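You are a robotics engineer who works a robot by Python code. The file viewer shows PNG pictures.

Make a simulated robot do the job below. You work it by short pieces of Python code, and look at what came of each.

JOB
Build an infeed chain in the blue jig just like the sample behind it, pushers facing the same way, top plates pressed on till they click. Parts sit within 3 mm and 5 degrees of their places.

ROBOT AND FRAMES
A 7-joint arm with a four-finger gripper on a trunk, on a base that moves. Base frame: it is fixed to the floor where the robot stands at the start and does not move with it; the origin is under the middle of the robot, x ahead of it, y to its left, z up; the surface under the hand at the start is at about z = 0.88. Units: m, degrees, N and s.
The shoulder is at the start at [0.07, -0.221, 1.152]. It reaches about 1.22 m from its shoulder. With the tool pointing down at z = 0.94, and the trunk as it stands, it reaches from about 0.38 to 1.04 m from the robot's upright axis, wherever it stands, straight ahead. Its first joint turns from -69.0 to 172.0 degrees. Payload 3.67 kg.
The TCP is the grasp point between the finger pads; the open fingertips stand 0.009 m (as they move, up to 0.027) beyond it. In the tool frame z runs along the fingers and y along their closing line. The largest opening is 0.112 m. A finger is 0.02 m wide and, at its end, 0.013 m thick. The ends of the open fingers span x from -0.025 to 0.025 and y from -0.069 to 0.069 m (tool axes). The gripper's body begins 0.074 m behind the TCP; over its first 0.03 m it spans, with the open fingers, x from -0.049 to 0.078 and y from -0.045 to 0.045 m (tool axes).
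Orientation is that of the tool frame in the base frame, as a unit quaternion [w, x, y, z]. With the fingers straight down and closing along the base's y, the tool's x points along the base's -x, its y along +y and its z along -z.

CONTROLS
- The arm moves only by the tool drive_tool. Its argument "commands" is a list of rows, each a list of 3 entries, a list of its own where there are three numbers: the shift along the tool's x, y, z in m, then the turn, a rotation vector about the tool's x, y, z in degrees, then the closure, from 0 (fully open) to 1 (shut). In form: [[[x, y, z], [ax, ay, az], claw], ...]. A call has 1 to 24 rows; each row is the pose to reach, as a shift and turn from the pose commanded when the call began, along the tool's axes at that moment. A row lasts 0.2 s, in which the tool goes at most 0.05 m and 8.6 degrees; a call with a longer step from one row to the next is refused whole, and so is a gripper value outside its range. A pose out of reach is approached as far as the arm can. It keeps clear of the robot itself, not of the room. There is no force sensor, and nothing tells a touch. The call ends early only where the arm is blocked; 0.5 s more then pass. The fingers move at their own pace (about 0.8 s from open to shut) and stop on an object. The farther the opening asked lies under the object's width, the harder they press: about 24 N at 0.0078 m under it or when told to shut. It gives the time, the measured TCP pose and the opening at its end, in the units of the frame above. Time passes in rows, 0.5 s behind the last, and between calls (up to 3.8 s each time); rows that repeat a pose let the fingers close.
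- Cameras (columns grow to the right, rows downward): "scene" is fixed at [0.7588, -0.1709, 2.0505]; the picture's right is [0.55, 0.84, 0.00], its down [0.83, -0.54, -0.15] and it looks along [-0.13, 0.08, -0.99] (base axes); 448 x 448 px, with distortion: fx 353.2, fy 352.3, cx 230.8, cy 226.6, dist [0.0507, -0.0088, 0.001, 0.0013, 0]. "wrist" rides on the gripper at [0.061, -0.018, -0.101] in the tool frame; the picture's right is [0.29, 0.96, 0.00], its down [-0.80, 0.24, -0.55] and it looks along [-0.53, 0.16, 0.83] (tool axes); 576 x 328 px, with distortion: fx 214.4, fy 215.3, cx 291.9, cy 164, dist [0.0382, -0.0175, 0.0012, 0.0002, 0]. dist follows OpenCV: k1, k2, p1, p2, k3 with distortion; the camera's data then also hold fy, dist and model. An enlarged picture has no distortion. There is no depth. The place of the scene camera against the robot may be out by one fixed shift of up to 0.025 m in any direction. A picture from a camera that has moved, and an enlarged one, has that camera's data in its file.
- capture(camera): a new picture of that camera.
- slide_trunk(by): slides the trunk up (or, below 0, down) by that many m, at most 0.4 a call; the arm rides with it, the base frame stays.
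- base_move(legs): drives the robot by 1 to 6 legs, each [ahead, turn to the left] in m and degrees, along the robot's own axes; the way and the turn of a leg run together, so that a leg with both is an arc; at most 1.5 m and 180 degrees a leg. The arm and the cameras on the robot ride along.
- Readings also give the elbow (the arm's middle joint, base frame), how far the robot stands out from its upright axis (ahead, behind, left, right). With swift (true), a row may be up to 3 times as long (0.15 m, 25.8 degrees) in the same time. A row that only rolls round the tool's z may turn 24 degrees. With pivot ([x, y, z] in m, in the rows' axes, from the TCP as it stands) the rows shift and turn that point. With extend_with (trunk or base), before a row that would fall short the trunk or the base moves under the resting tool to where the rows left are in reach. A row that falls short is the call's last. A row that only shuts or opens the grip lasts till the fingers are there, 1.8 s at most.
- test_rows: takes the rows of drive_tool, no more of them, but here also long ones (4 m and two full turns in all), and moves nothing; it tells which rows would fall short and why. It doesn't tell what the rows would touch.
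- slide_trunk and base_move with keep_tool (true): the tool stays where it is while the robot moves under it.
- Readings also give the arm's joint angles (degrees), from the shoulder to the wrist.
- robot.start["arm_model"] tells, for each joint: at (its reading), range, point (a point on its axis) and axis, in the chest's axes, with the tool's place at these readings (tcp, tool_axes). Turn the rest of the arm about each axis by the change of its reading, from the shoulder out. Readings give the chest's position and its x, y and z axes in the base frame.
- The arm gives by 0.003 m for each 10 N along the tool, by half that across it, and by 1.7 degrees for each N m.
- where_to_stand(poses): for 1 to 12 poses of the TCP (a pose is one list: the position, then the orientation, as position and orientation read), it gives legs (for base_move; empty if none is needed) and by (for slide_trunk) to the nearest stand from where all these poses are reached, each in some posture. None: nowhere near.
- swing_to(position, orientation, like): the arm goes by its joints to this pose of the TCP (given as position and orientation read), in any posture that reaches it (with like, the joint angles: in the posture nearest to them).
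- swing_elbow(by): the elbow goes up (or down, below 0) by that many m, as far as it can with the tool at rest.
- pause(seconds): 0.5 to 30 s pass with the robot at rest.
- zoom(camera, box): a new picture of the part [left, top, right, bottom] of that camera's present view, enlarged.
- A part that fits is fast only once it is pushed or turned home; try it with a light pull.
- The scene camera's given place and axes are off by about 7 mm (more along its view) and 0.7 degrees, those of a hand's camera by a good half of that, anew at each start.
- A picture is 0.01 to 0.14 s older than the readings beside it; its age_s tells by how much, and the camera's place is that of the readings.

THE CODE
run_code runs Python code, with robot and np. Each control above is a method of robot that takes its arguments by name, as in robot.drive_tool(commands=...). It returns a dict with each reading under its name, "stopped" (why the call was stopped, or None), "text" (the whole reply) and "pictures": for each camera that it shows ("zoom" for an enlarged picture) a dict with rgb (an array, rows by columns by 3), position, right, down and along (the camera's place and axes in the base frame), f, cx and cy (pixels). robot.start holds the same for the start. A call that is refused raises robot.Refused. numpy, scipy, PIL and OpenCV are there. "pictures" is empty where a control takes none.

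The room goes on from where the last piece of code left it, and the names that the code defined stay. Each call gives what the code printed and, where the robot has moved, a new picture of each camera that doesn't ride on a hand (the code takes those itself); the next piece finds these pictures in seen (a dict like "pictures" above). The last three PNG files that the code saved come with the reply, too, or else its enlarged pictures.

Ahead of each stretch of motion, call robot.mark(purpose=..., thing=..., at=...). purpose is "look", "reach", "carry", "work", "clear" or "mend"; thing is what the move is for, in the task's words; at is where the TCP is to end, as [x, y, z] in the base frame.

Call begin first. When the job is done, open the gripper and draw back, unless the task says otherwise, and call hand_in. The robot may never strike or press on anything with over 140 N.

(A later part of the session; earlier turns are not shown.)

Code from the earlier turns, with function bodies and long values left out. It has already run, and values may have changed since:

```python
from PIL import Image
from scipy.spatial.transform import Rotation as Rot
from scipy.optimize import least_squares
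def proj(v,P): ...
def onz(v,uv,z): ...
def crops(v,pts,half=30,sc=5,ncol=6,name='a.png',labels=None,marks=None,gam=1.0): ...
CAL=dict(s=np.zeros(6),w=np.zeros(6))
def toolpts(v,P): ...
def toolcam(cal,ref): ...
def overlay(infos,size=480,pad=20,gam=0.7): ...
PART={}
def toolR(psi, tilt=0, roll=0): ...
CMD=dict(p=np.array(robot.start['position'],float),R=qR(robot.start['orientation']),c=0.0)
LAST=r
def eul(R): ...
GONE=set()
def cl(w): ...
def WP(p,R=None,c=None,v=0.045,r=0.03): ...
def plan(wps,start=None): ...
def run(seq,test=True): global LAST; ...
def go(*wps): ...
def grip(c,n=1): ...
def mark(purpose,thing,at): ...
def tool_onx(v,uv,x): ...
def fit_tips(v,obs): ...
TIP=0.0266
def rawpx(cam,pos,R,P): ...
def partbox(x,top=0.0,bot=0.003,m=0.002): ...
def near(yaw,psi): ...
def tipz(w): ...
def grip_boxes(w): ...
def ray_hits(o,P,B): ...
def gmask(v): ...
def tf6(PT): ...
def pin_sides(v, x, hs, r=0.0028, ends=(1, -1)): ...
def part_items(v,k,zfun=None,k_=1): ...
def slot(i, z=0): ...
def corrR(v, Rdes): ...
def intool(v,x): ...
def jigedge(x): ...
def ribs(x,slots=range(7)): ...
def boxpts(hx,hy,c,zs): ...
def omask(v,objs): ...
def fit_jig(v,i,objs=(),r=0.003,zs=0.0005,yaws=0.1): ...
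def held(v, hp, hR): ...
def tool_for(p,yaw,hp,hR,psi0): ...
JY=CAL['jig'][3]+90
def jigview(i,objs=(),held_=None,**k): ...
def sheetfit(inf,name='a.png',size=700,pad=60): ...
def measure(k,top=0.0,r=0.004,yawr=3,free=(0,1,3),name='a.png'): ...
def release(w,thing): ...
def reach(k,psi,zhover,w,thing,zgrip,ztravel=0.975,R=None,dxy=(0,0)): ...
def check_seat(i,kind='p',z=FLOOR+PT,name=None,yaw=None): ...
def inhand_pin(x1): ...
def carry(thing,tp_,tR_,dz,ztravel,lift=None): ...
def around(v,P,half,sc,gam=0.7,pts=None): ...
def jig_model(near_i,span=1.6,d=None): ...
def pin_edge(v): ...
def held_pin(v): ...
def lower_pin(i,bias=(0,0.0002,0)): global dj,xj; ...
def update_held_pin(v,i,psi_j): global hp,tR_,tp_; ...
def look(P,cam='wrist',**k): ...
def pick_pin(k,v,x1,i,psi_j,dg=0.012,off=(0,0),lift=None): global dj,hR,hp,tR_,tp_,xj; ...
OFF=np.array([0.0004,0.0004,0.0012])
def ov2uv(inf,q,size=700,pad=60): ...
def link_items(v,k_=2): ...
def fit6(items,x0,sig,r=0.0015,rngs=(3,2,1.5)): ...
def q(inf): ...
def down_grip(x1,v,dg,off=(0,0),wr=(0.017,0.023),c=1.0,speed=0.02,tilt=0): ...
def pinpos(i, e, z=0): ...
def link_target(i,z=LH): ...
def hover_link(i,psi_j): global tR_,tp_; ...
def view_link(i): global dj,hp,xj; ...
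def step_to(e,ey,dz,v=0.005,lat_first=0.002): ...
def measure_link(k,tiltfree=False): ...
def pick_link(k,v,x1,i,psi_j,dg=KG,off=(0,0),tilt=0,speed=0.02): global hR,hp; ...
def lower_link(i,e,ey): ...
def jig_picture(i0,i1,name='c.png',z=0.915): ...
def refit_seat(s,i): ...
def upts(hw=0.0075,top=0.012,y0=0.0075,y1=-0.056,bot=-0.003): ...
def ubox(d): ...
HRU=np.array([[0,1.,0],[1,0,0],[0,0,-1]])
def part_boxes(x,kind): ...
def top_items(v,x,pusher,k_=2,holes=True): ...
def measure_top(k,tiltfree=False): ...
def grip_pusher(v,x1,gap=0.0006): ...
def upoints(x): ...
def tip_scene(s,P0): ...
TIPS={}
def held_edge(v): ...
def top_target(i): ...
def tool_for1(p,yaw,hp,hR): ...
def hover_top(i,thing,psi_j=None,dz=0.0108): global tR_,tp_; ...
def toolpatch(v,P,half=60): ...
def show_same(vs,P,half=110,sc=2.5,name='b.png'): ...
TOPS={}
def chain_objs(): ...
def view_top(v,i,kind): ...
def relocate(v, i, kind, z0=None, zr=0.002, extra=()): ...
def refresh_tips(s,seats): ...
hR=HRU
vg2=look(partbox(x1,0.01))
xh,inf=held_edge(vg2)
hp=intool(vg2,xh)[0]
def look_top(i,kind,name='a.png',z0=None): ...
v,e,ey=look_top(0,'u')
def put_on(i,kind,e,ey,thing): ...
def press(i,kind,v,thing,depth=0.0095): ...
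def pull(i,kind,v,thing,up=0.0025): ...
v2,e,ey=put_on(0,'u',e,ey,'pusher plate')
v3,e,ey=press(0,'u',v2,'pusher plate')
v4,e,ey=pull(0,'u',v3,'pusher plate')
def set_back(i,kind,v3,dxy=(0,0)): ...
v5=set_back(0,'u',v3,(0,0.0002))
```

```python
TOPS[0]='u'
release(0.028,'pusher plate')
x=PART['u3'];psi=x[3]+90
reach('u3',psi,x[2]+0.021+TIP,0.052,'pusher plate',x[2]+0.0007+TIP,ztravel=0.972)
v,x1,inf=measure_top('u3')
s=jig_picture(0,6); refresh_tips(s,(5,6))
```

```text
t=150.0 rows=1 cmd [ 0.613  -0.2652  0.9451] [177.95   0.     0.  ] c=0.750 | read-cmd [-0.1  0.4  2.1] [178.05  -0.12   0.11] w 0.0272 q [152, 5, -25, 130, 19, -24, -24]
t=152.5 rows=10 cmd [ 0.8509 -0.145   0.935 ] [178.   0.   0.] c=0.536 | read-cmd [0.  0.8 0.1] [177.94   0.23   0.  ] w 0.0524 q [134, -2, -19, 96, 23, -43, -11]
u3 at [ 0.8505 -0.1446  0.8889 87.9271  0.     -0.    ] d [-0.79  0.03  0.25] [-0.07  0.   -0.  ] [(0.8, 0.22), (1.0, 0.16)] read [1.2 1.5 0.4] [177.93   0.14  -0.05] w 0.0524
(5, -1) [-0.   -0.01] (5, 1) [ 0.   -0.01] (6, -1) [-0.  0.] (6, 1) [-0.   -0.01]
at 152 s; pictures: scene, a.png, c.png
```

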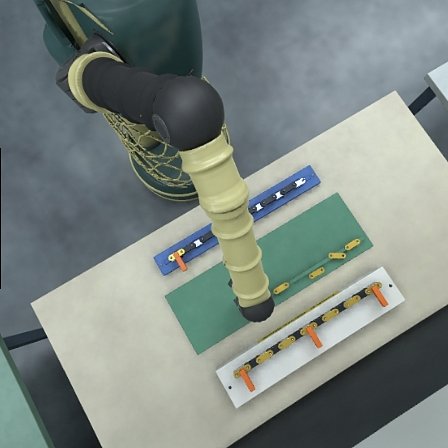

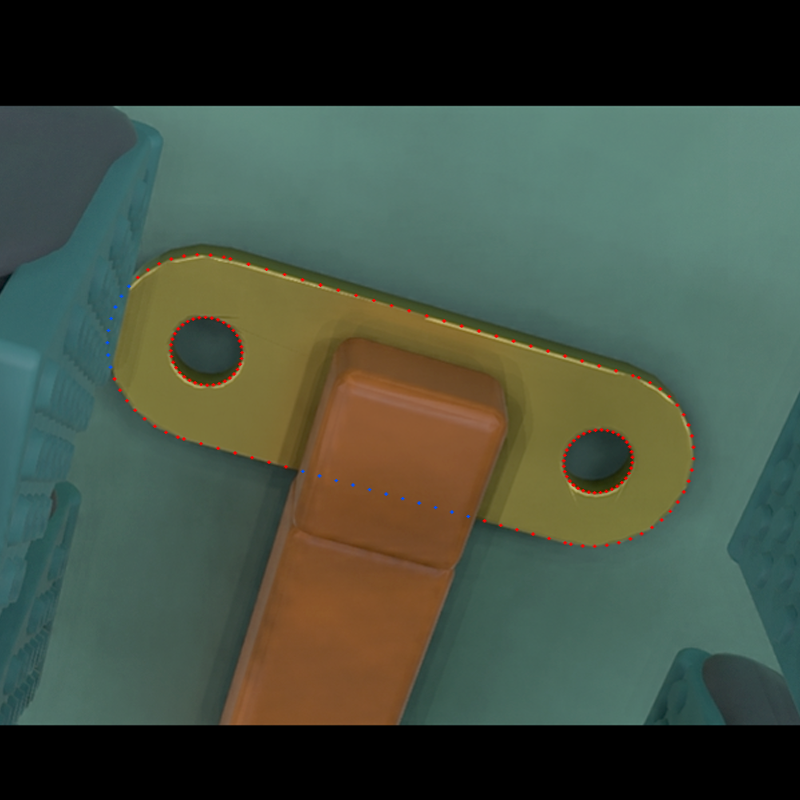

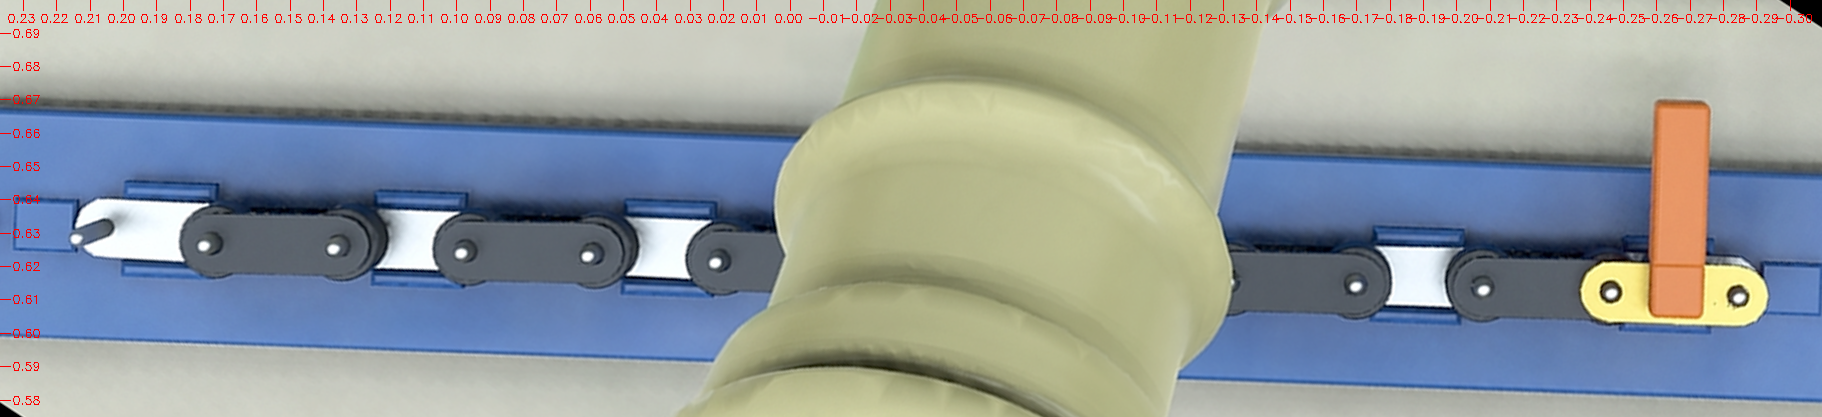

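```python
grip_pusher(v,x1)
hp=np.array([0,0,TIP+0.0006]);hR=HRU
vg3=look(partbox(x1,0.01));vg3['w']=LAST['grip_width']
xh,inf=held_edge(vg3); hp=intool(vg3,xh)[0]; assert abs(hp[0])<0.0015; GONE.add('u3')
hover_top(6,'pusher plate')
v,e,ey=look_top(6,'u')
show_same([vg3,v],hp+[0.003,0,-0.005])
```

```text
t=153.3 rows=3 cmd [ 0.8501 -0.145   0.9149] [178.   0.   0.] c=0.759 | read-cmd [0.8 0.8 1.4] [177.94   0.11   0.  ] w 0.0272 q [133, -2, -19, 96, 23, -41, -12]
t=154.1 rows=1 cmd [ 0.8501 -0.145   0.9149] [178.   0.   0.] c=1.000 | read-cmd [0.9 0.5 1.1] [177.94   0.     0.  ] w 0.0163 q [133, -2, -19, 96, 23, -41, -12]
in hand [ 0.18 -0.   27.2 ] yaw 0.03 [(0.58, 0.1)]
t=157.2 rows=13 cmd [0.6281 0.1924 0.9552] [177.16   0.     0.  ] c=1.000 | read-cmd [0.2 0.2 0.4] [177.36   0.23   0.01] w 0.0163 q [147, -14, 17, 110, 3, -34, 38]
real tool [0.6287 0.192  0.9564] -cmd [ 0.63 -0.41  1.21] [(0.72, 0.28)] 86
to go [ -0.1    0.76 -10.81] yaw -0.5 tilt [ 0.27 -0.1 ]
at 157 s; pictures: scene, a.png, b.png
```

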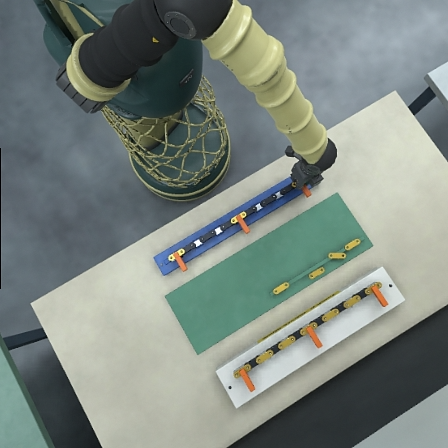

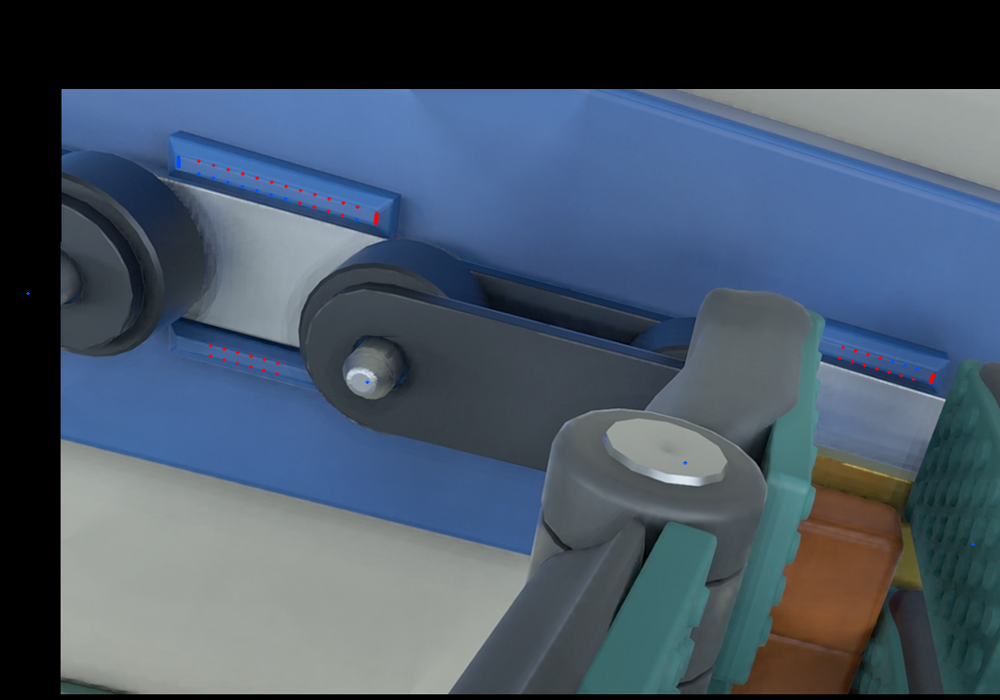

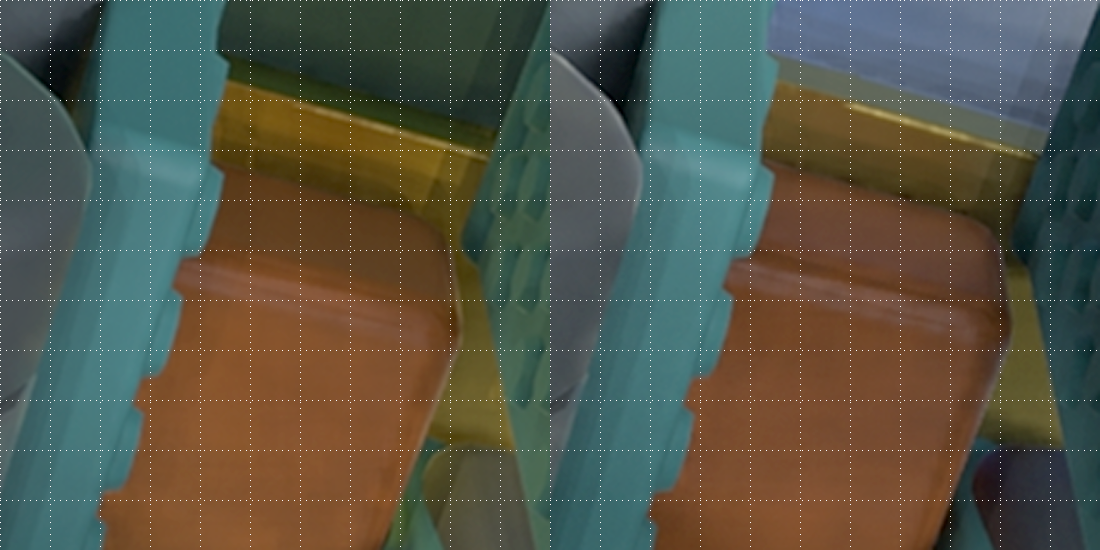

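```python
v2,e,ey=put_on(6,'u',e-[0,0.0003,0],0,'pusher plate')
assert e[2]>-0.003
v3,e,ey=press(6,'u',v2,'pusher plate')
v4,e,ey=pull(6,'u',v3,'pusher plate',up=0.0018)
show_same([v2,v3,v4],hp+[0.013,0.0,0.018],half=130,sc=2.4,name='b.png')
```

```text
t=158.0 rows=3 cmd [0.628  0.1929 0.9444] [177.16   0.     0.  ] c=1.000 | read-cmd [ 0.4 -0.1  1.6] [177.36   0.23   0.01] w 0.0163 q [146, -14, 17, 110, 3, -34, 38]
real tool [0.6286 0.1925 0.948 ] -cmd [ 0.58 -0.35  3.55] [(0.92, 0.36)] 85
to go [ 0.02  0.27 -2.34] yaw -0.48 tilt [ 0.21 -0.04]
t=158.6 rows=2 cmd [0.628  0.1929 0.9368] [177.16   0.     0.  ] c=1.000 | read-cmd [ 0.4 -0.1  9. ] [177.36   0.11   0.  ] w 0.0163 q [146, -14, 17, 110, 3, -34, 38]
real tool [0.6287 0.1927 0.9474] -cmd [ 0.76 -0.24 10.6 ] [(0.86, 0.26)] 85
to go [-0.19  0.16 -1.74] yaw -0.6 tilt [ 0.13 -0.03]
t=159.6 rows=3 cmd [0.628  0.1929 0.9492] [177.16   0.     0.  ] c=1.000 | read-cmd [ 0.8  0.2 -0.8] [177.48   0.46   0.12] w 0.0163 q [146, -14, 17, 110, 3, -34, 38]
real tool [0.6289 0.1927 0.9496] -cmd [ 0.95 -0.16  0.39] [(0.71, 0.29)] 85
to go [-0.26  0.15 -3.93] yaw -0.45 tilt [0.37 0.13]
at 160 s; pictures: scene, a.png, b.png
```

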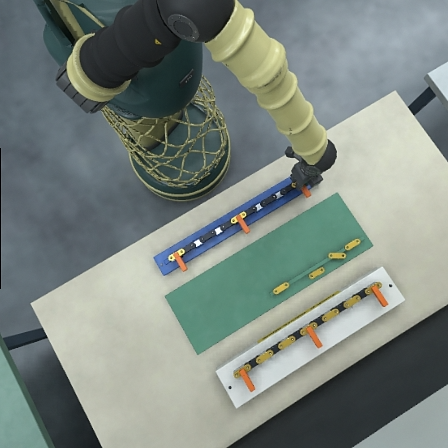

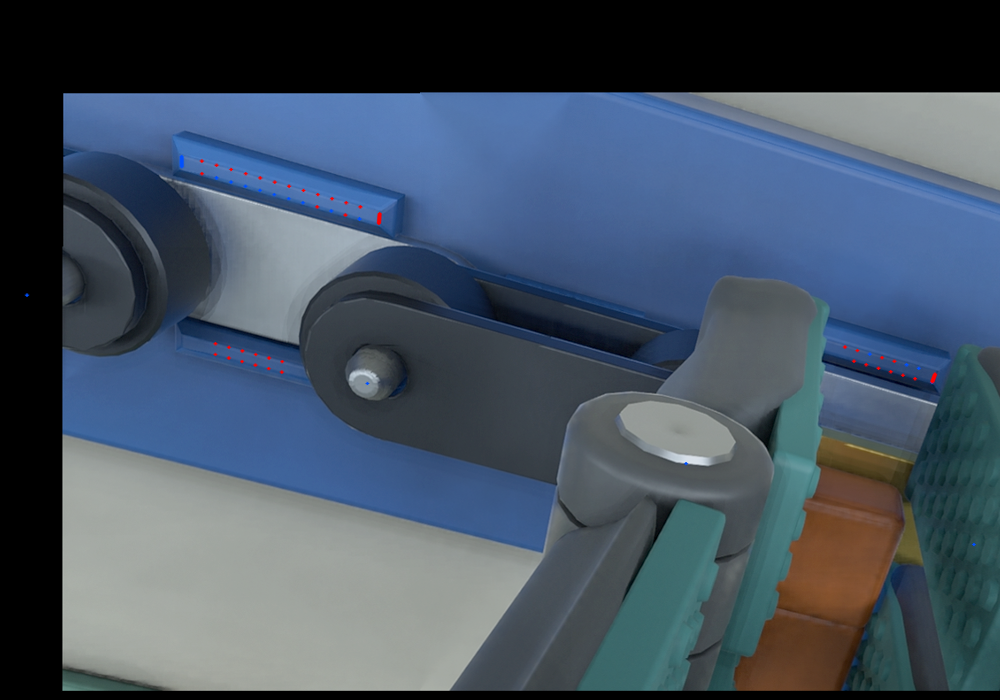

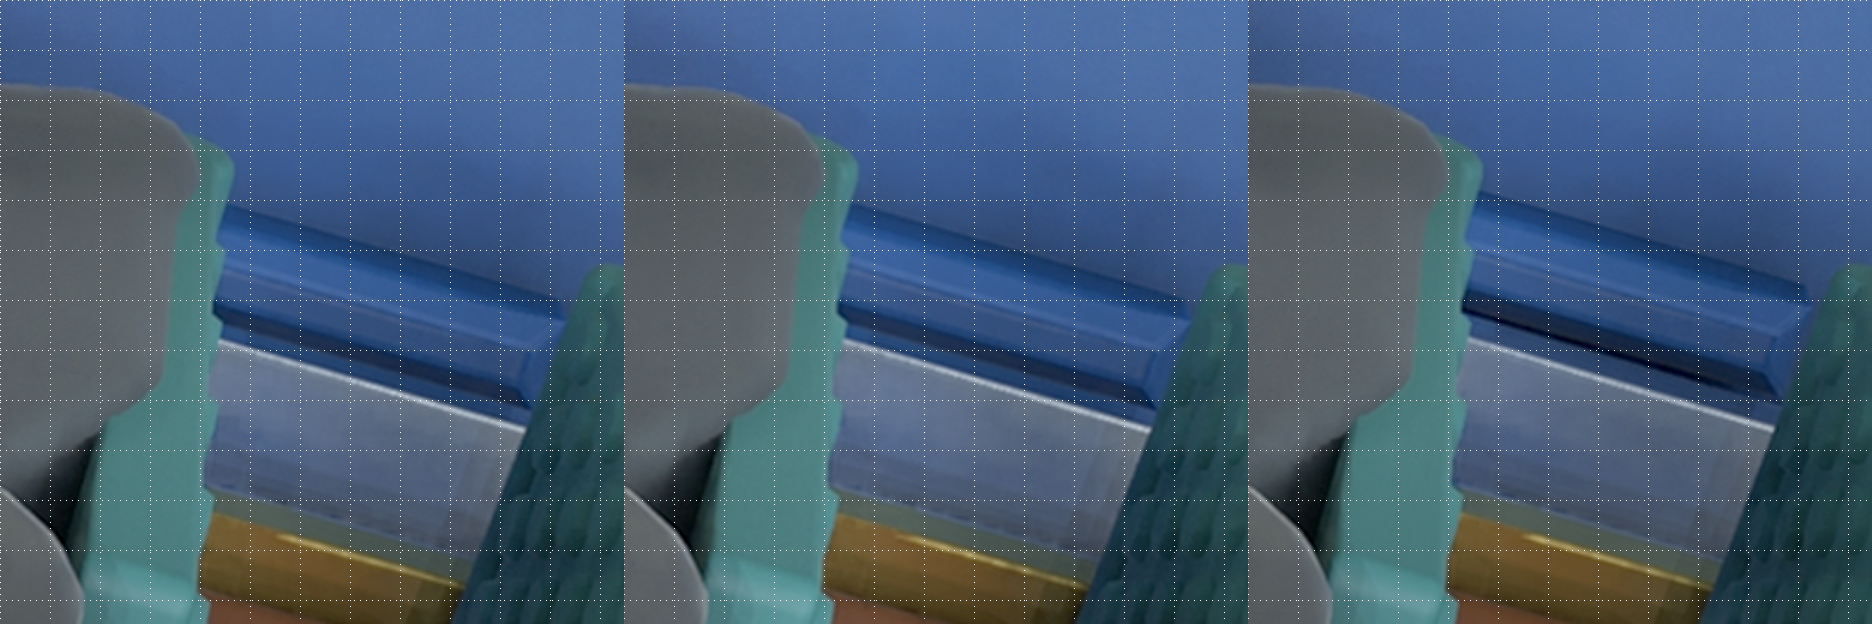

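```python
v5=set_back(6,'u',v3)
assert v5['TP'][2]-v3['TP'][2]<0.001
TOPS[6]='u'
release(0.028,'pusher plate')
x=PART['t2'];psi=x[3]+90;ax=toolR(psi)[:,0]
reach('t2',psi,x[2]+0.014+0.0225,0.066,'top plate',x[2]-0.003+0.024,ztravel=0.972,dxy=-0.017*ax[:2])
v,x1,inf=measure_top('t2')
tc=toolcam(CAL,v);w=LAST['grip_width']
FPw=np.array([[x_,y_,tipz(w)] for y_ in (-w/2,w/2) for x_ in (.025,.005,-.005,-.025)])
vf=look(toolpts(v,FPw));vf['w']=w
crops(vf,proj(vf,toolpts(vf,FPw)),40,4,4,'b.png',gam=0.7);print(tipz(w),proj(vf,toolpts(vf,FPw)))
```

```text
t=160.0 rows=1 cmd [0.628  0.1929 0.9452] [177.16   0.     0.  ] c=1.000 | read-cmd [ 0.4 -0.3  1.2] [177.37   0.35  -0.11] w 0.0163 q [146, -14, 17, 110, 3, -34, 38]
real tool [0.6289 0.1926 0.9475] -cmd [ 0.97 -0.28  2.33] [(0.82, 0.29)] 85
to go [-0.33  0.2  -1.87] yaw -0.43 tilt [ 0.29 -0.03]
height against pressed pose 0.12785012207894297
t=160.6 rows=1 cmd [0.628  0.1929 0.9452] [177.16   0.     0.  ] c=0.750 | read-cmd [-0.2  1.6  1.3] [176.91   0.11   0.  ] w 0.0272 q [146, -14, 17, 110, 3, -34, 38]
t=163.3 rows=11 cmd [0.9199 0.0761 0.9239] [176.81   0.     0.  ] c=0.411 | read-cmd [ 0.9  0.2 -0.1] [176.91   0.11   0.35] w 0.0662 q [125, 0, 5, 75, -5, -51, 25]
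t2 at [ 0.9029  0.0788  0.8894 86.8077  0.     -0.    ] d [-0.5   1.37  0.78] [ 0.  0. -0.] [(1.0, 0.22), (0.89, 0.39)] read [ 1.6 -0.7  0.5] [176.89   0.08   0.17] w 0.0662
0.022215501511214264 [[119.8391  36.394 ]
 [ 82.4915 228.8352]
 [ 65.9981 313.8206]
 [ 36.5849 465.3783]
 [760.1192 227.8941]
 [677.3245 392.1058]
 [640.4261 465.2889]
 [574.1072 596.8232]]
at 163 s; pictures: scene, a.png, b.png
```

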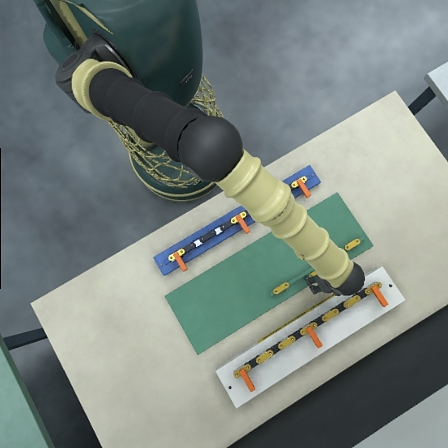

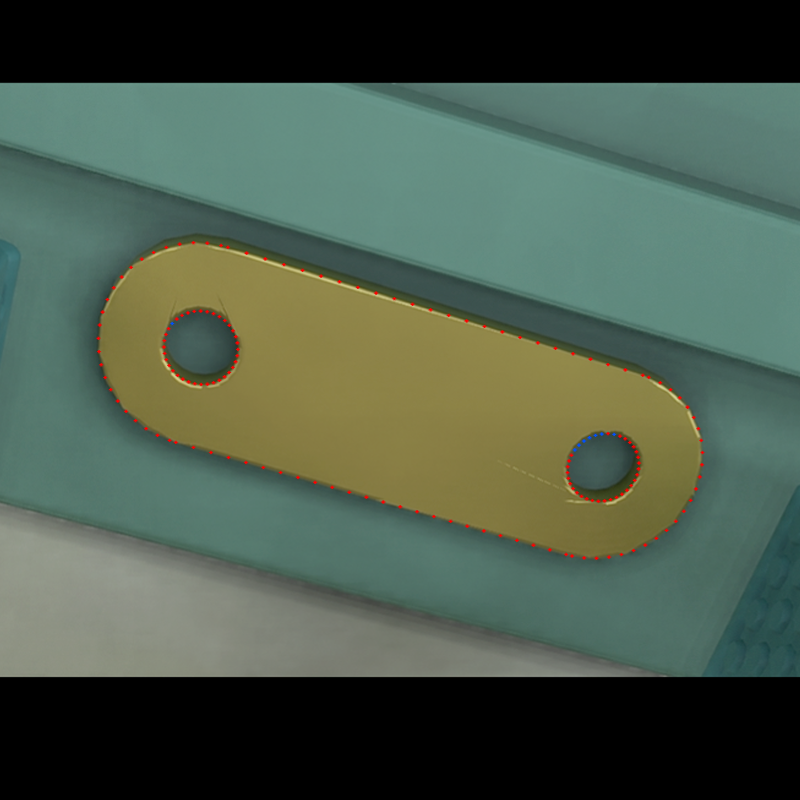

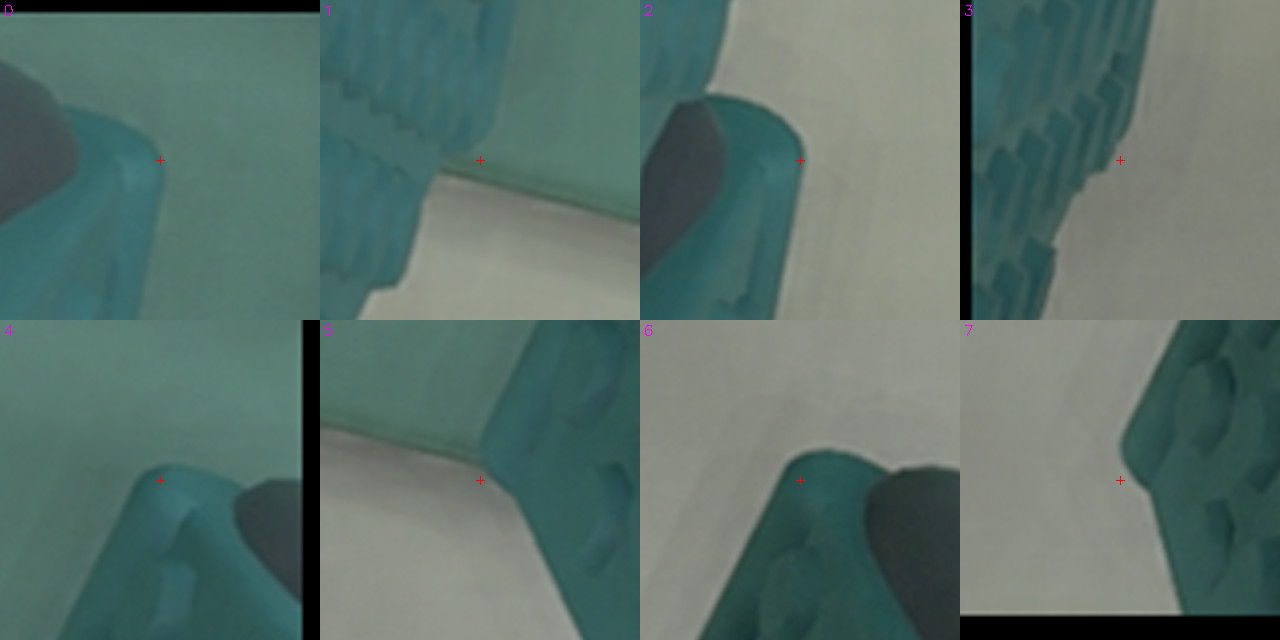

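```python
uv=proj(vf,toolpts(vf,FPw))+np.array([(8,-17),(10,-14),(8,-32),(7,-22),(-12,-20),(-4,-23),(-8,-30),(-3,-28)])/4
res_=fit_tips(vf,[(p[0],np.sign(p[1]),u) for p,u in zip(FPw,uv)]);print(res_)
data=[(0.112,0.009),(0.0221,0.0265),(w,res_[0][1])]
so=least_squares(lambda p:[p[0]+np.sqrt(p[1]**2-(w_/2-p[2])**2)-z for w_,z in data],[-0.04,0.068,0.009],x_scale=0.01);print(so.x,so.fun)
LK=so.x
def tipz(w): return LK[0]+np.sqrt(LK[1]**2-(w/2-LK[2])**2)
print([(w_,round(tipz(w_)*1e3,2)) for w_ in (0,0.006,0.016,0.018,0.022,0.03,0.04,0.056,0.06,0.066)])
# rail face against the plate
for qq in ((0,146),(799,376)): print((onz(v,ov2uv(inf,qq,800,80),x1[2]+0.0048)[0]-x1[:3])@toolR(psi)*1e3)
```

```text
(array([0.0332, 0.0236]), array([-0.3316,  0.2296, -0.6415, -1.867 , -0.0757,  2.1314,  0.2641, -1.1215, -0.0381, -0.0793, -1.1346, -0.2933,  0.2329,  1.097 , -0.4109,  0.0591]))
[-0.0303  0.0569  0.0148] [-0. -0. -0.]
[(0, np.float64(24.66)), (0.006, np.float64(25.38)), (0.016, np.float64(26.22)), (0.018, np.float64(26.33)), (0.022, np.float64(26.5)), (0.03, np.float64(26.62)), (0.04, np.float64(26.39)), (0.056, np.float64(25.08)), (0.06, np.float64(24.56)), (0.066, np.float64(23.64))]
[ 12.4996 -38.4657  -4.8   ]
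[13.9898 30.4637 -4.8   ]
at 163 s; pictures: none, as the robot has not moved
```

```python
psi=eul(CMD['R'])[0]+(x1[3]+90-eul(v['TR'])[0]);R=toolR(psi)
PART['t2']=x1
go(WP(x1[:3]+R@[-0.017,0,-0.0219]-OFF,R,v=0.008))
vb,xb,inf=measure_top('t2');print('in tool',intool(vb,xb)[0]*1e3)
```

```text
t=164.0 rows=2 cmd [0.9194 0.0775 0.9101] [176.73   0.     0.  ] c=0.411 | read-cmd [-0.   0.9  0.4] [176.91  -0.01   0.23] w 0.0662 q [124, 0, 5, 75, -5, -50, 26]
t2 at [ 0.9024  0.0781  0.8883 86.8175  0.     -0.    ] d [-0.5  -0.76 -1.1 ] [ 0.01  0.   -0.  ] [(1.0, 0.25), (0.88, 0.37)] read [ 1.9 -0.3  1.4] [176.87   0.1    0.31] w 0.0662
in tool [17.4142 -0.6241 23.0391]
at 164 s; pictures: scene, a.png
```

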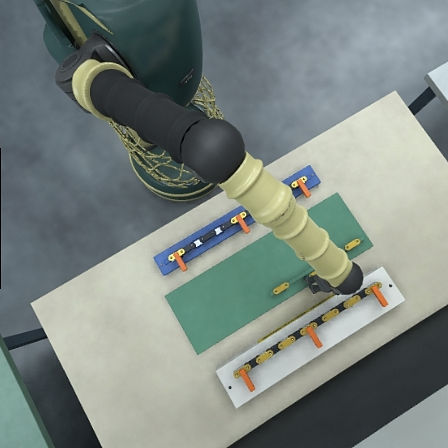

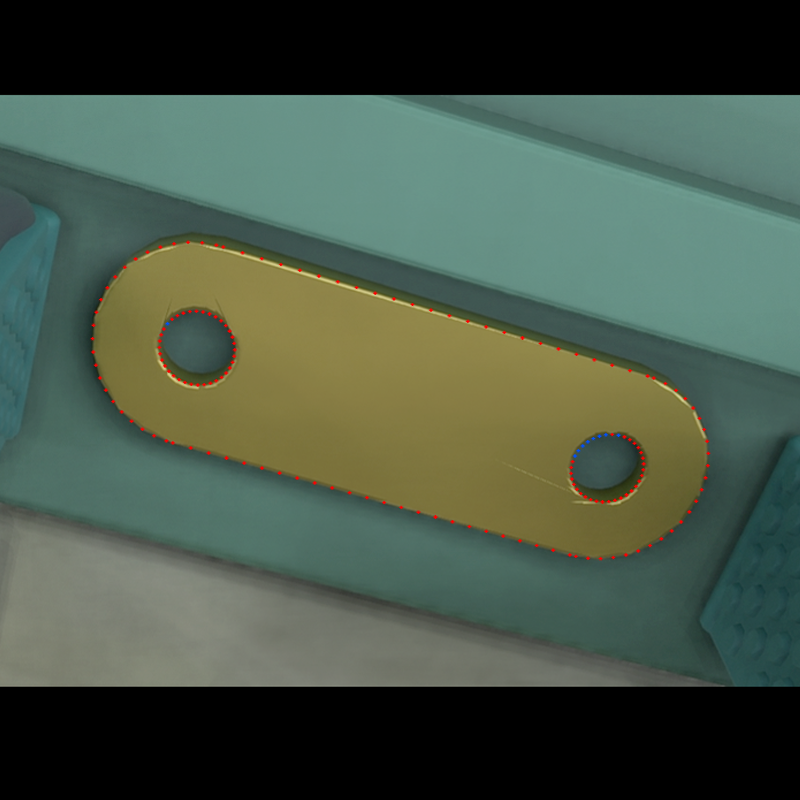

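```python
p=CMD['p']+[0,-0.0003,-0.0011]
run([(p,CMD['R'],cl(0.062)),(p,CMD['R'],1.0)])
assert 0.052<LAST['grip_width']<0.058
vg,xg,inf=measure_top('t2',True);a,b=intool(vg,xg);print('in tool',a*1e3,Rot.from_matrix(HRU.T@b).as_euler('ZYX',degrees=True))
```

```text
t=165.0 rows=2 cmd [0.9194 0.0772 0.909 ] [176.73   0.     0.  ] c=1.000 | read-cmd [0.1 0.8 2.7] [176.91   0.    -0.11] w 0.0545 q [125, 0, 5, 75, -5, -50, 25]
t2 at [ 0.9026  0.0786  0.886  86.7428 -0.3568 -0.2676] d [-0.26 -0.2  -3.38] [-0.06 -0.36 -0.27] [(0.83, 0.22), (0.92, 0.38)] read [1.2 0.4 3.1] [176.84   0.08  -0.09] w 0.0545
in tool [17.2317  0.0812 24.2074] [-0.0957 -0.2672 -0.3522]
at 165 s; pictures: scene, a.png
```

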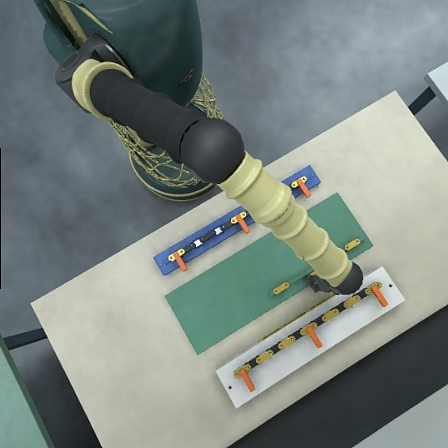

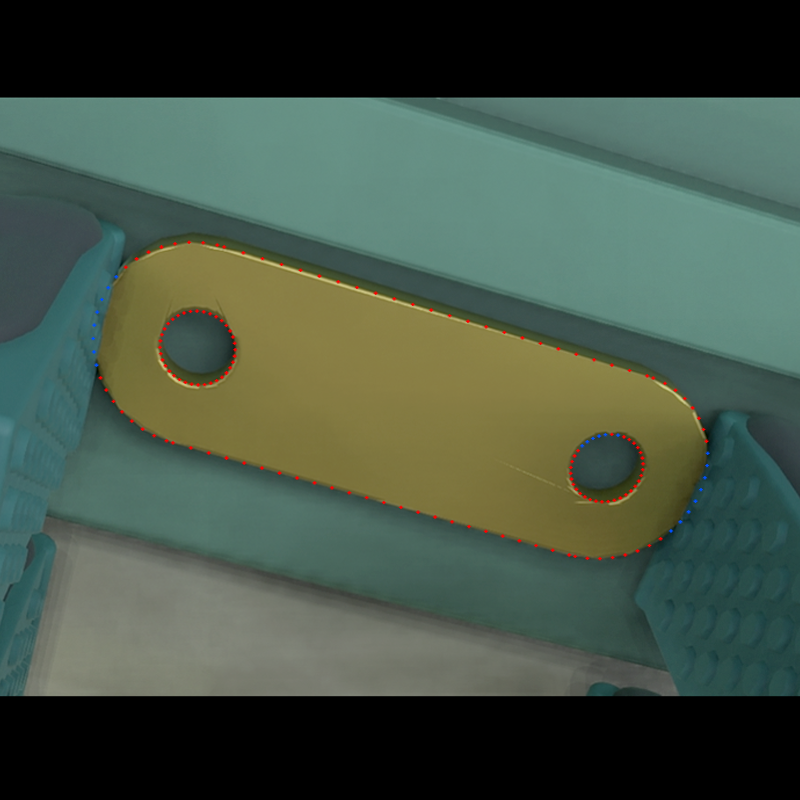

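```python
hp=a;hR=HRU
c5,y5=top_target(5);mark('carry','top plate',tool_for1(c5,y5,hp,hR)[0])
go(WP(CMD['p']+[0,0,0.014],v=0.006))
def inhand_top(name='b.png',tilt=True):
    x0=np.r_[CMD['p']+OFF+CMD['R']@hp,Rot.from_matrix(CMD['R']@hR).as_euler('ZYX',degrees=True)]
    v=look(partbox(x0,0,m=0.003));v['w']=LAST['grip_width']; return fit_held_top(v,name)
def fit_held_top(v,name=None):
    x0=held(v,hp,hR); x,inf=fit6(top_items(v,x0,False),x0,[.003,.003,.002,2,3,3],r=0.001); a,b=intool(v,x)
    print('in tool',np.round(a*1e3,2),np.round(Rot.from_matrix(hR.T@b).as_euler('ZYX',degrees=True),2),q(inf),'w',v['w'])
    if name: sheetfit(inf,name,700,60)
    return v,a,b,inf
vh,a,b,inf=inhand_top()
```

```text
t=166.1 rows=3 cmd [0.9194 0.0772 0.923 ] [176.73   0.     0.  ] c=1.000 | read-cmd [ 1.5  0.  -0.3] [176.91   0.12  -0.11] w 0.0545 q [125, 0, 5, 75, -5, -50, 25]
in tool [17.12  0.1  24.56] [-0.12 -0.21 -0.85] [(0.83, 0.26), (0.61, 0.42)] w 0.0545
at 166 s; pictures: scene, b.png
```

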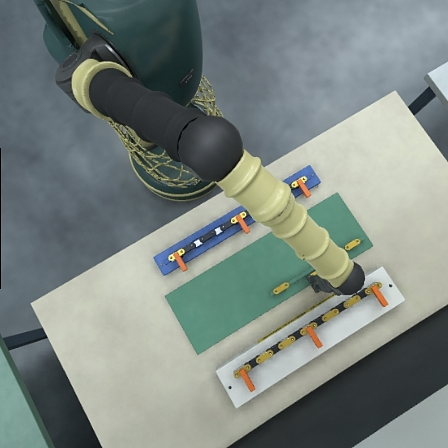

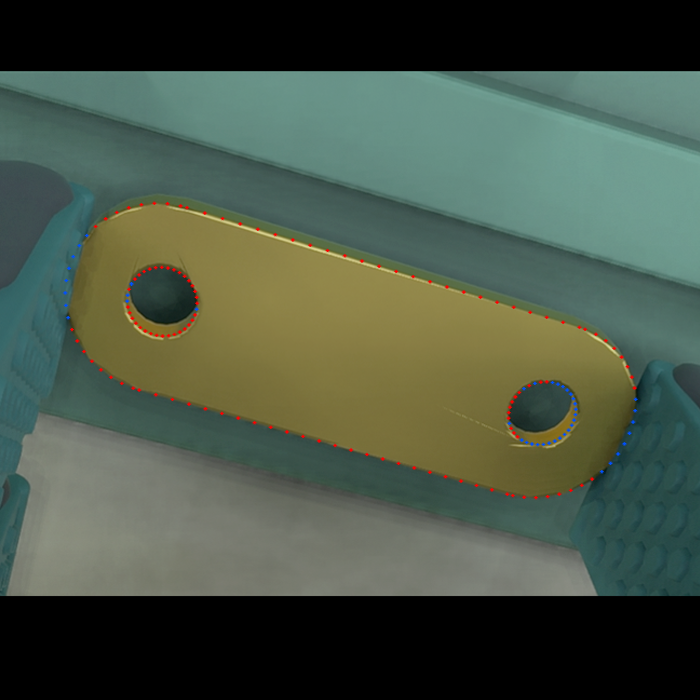

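```python
hp=a;GONE.add('t2')
c,yaw=top_target(4); yaw=JY+0.7*(yaw-JY); tp_,tR_=tool_for1(c,yaw,hp,hR)
mark('carry','top plate',tp_); H=tp_+[0,0,0.0108]-OFF
go(WP(CMD['p']+[-0.01,0,0.04],r=0.02,v=0.035),WP(H+[0,0,0.015],tR_,r=0.015,v=0.035),WP(H,v=0.015))
v,e,ey=look_top(4,'t')
_,a,b,inf=fit_held_top(v,'b.png')
for k_ in ((4,-1),(4,1),(3,1),(5,-1)): print(k_,proj(v,TIPS[k_]))
```

```text
t=168.7 rows=11 cmd [0.6398 0.0391 0.9526] [177.36   0.     0.  ] c=1.000 | read-cmd [-0.3  0.4  0.7] [177.48   0.    -0.11] w 0.0545 q [149, -4, 8, 120, -2, -29, 29]
real tool [0.6407 0.0391 0.9537] -cmd [ 0.83 -0.01  1.1 ] [(0.93, 0.33)] 153
to go [ -0.42   0.44 -10.7 ] yaw -0.29 tilt [0.02 0.03]
in tool [17.24  0.07 24.11] [-0.1  -0.22  0.21] [(0.8, 0.28), (0.79, 0.36)] w 0.0545
(4, -1) [[728.7393 436.0546]]
(4, 1) [[1065.388   536.7375]]
(3, 1) [[358.9003 326.7943]]
(5, -1) [[1376.4336  620.8432]]
at 169 s; pictures: scene, a.png, b.png
```

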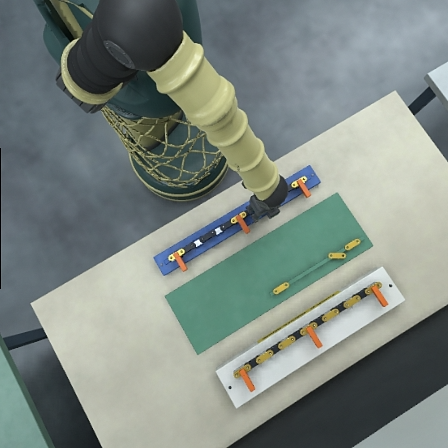

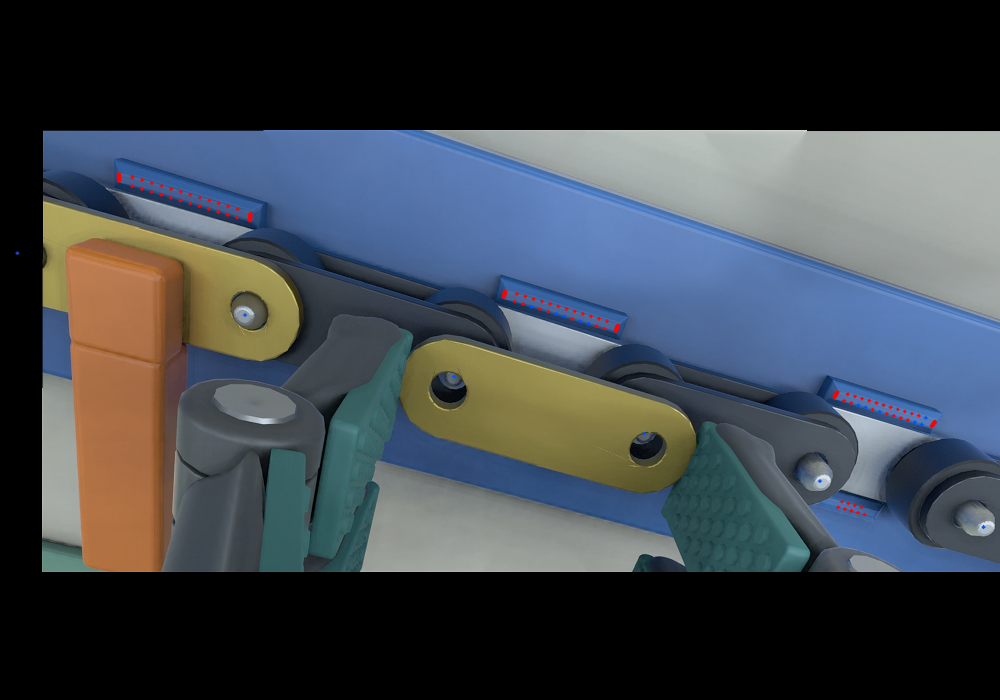

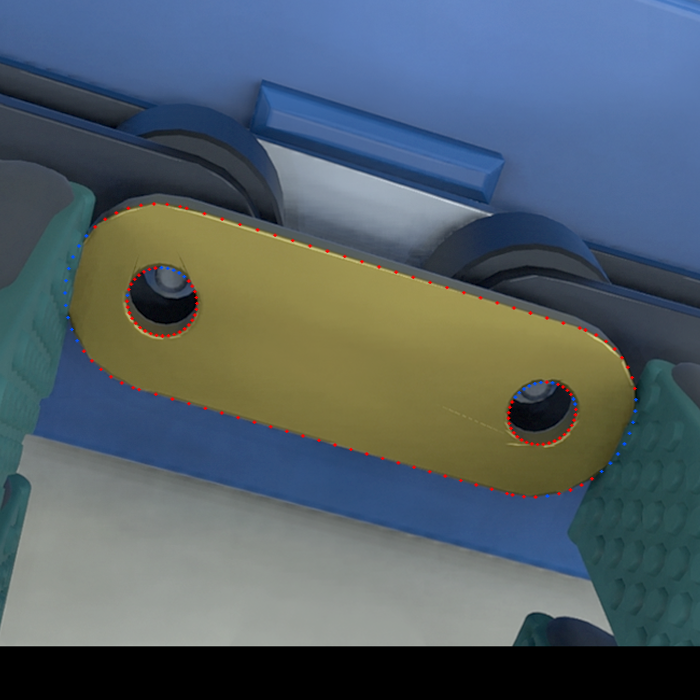

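```python
hp=np.array([0.0172,0.0001,0.0242])
v2,e,ey=put_on(4,'t',e+[0,-0.0001,-0.0003],0,'top plate')
_,a,b,inf=fit_held_top(v2)
Image.fromarray(around(v2,held(v2,hp,hR)[:3],380,1.4)).save('b.png')
```

```text
t=169.6 rows=3 cmd [0.6394 0.0394 0.9416] [177.36   0.     0.  ] c=1.000 | read-cmd [-0.1 -0.3  1.3] [177.48   0.12  -0.11] w 0.0545 q [148, -4, 8, 120, -2, -28, 29]
real tool [0.6401 0.0395 0.9432] -cmd [0.68 0.1  1.6 ] [(0.84, 0.38)] 147
to go [ 0.24 -0.05 -0.57] yaw -0.25 tilt [ 0.02 -0.04]
in tool [17.28  0.09 23.96] [-0.09 -0.08 -0.07] [(0.82, 0.29), (0.64, 0.43)] w 0.0545
at 170 s; pictures: scene, a.png, b.png
```

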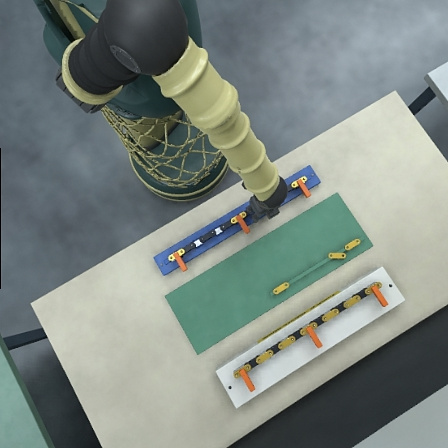

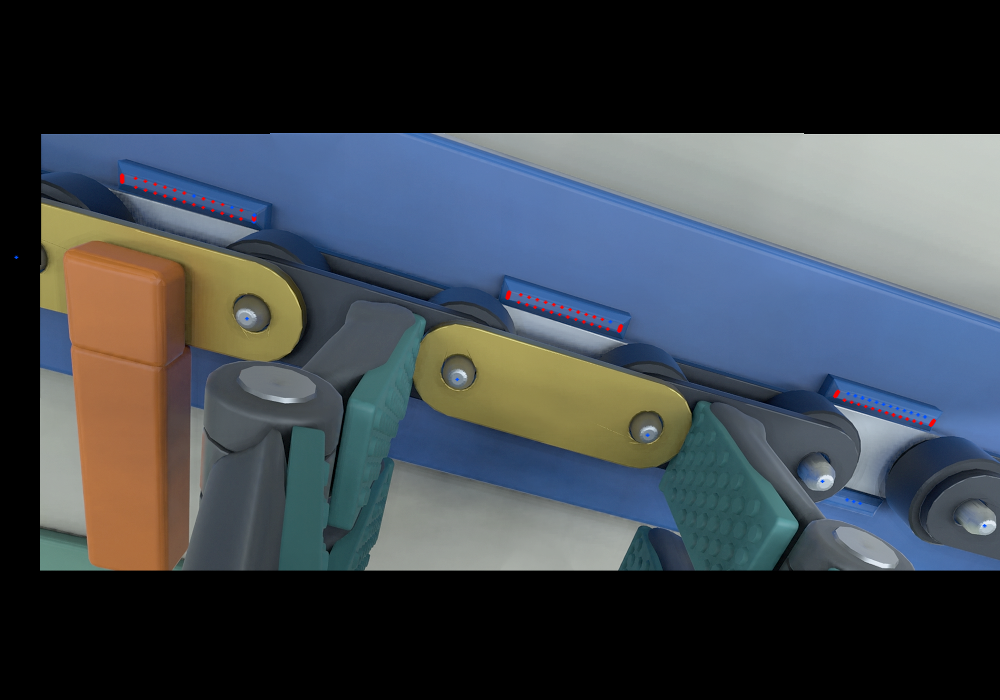

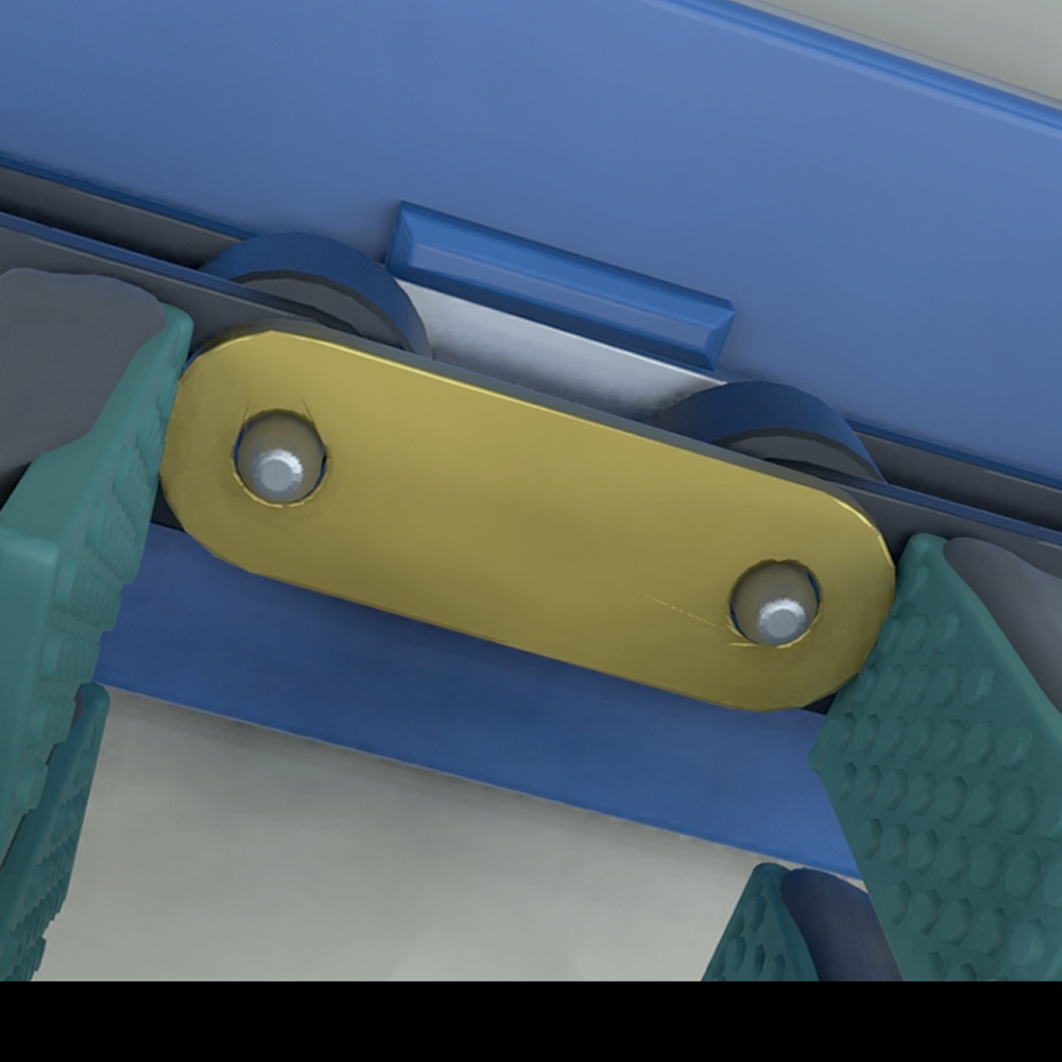

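```python
v3,e,ey=press(4,'t',v2,'top plate',depth=0.009)
fit_held_top(v3)
v4,e,ey=pull(4,'t',v3,'top plate',up=0.002)
fit_held_top(v4)
show_same([v2,v3,v4],hp+[0.006,-0.012,0.003],half=130,sc=2.4,name='b.png')
```

```text
t=170.5 rows=3 cmd [0.6394 0.0394 0.9325] [177.36   0.     0.  ] c=1.000 | read-cmd [-0.3  0.2  8.9] [177.48   0.34   0.01] w 0.0545 q [148, -4, 8, 120, -2, -28, 29]
real tool [0.6403 0.0397 0.9426] -cmd [ 0.93  0.22 10.15] [(0.93, 0.32)] 147
to go [ 0.1  -0.16 -0.1 ] yaw -0.19 tilt [0.29 0.05]
in tool [17.31  0.11 23.62] [-0.12  0.18 -0.32] [(0.83, 0.31), (0.67, 0.44)] w 0.0545
t=171.5 rows=3 cmd [0.6394 0.0394 0.9446] [177.36   0.     0.  ] c=1.000 | read-cmd [ 1.1 -0.1 -0. ] [177.36   0.     0.  ] w 0.0545 q [148, -3, 8, 120, -3, -28, 30]
real tool [0.6404 0.0394 0.9444] -cmd [ 0.95 -0.02 -0.18] [(0.9, 0.32)] 151
to go [-0.1   0.07 -1.78] yaw -0.27 tilt [-0.14 -0.06]
in tool [17.23  0.1  23.81] [-0.01  0.15 -0.45] [(0.83, 0.27), (0.64, 0.46)] w 0.0545
at 171 s; pictures: scene, a.png, b.png
```

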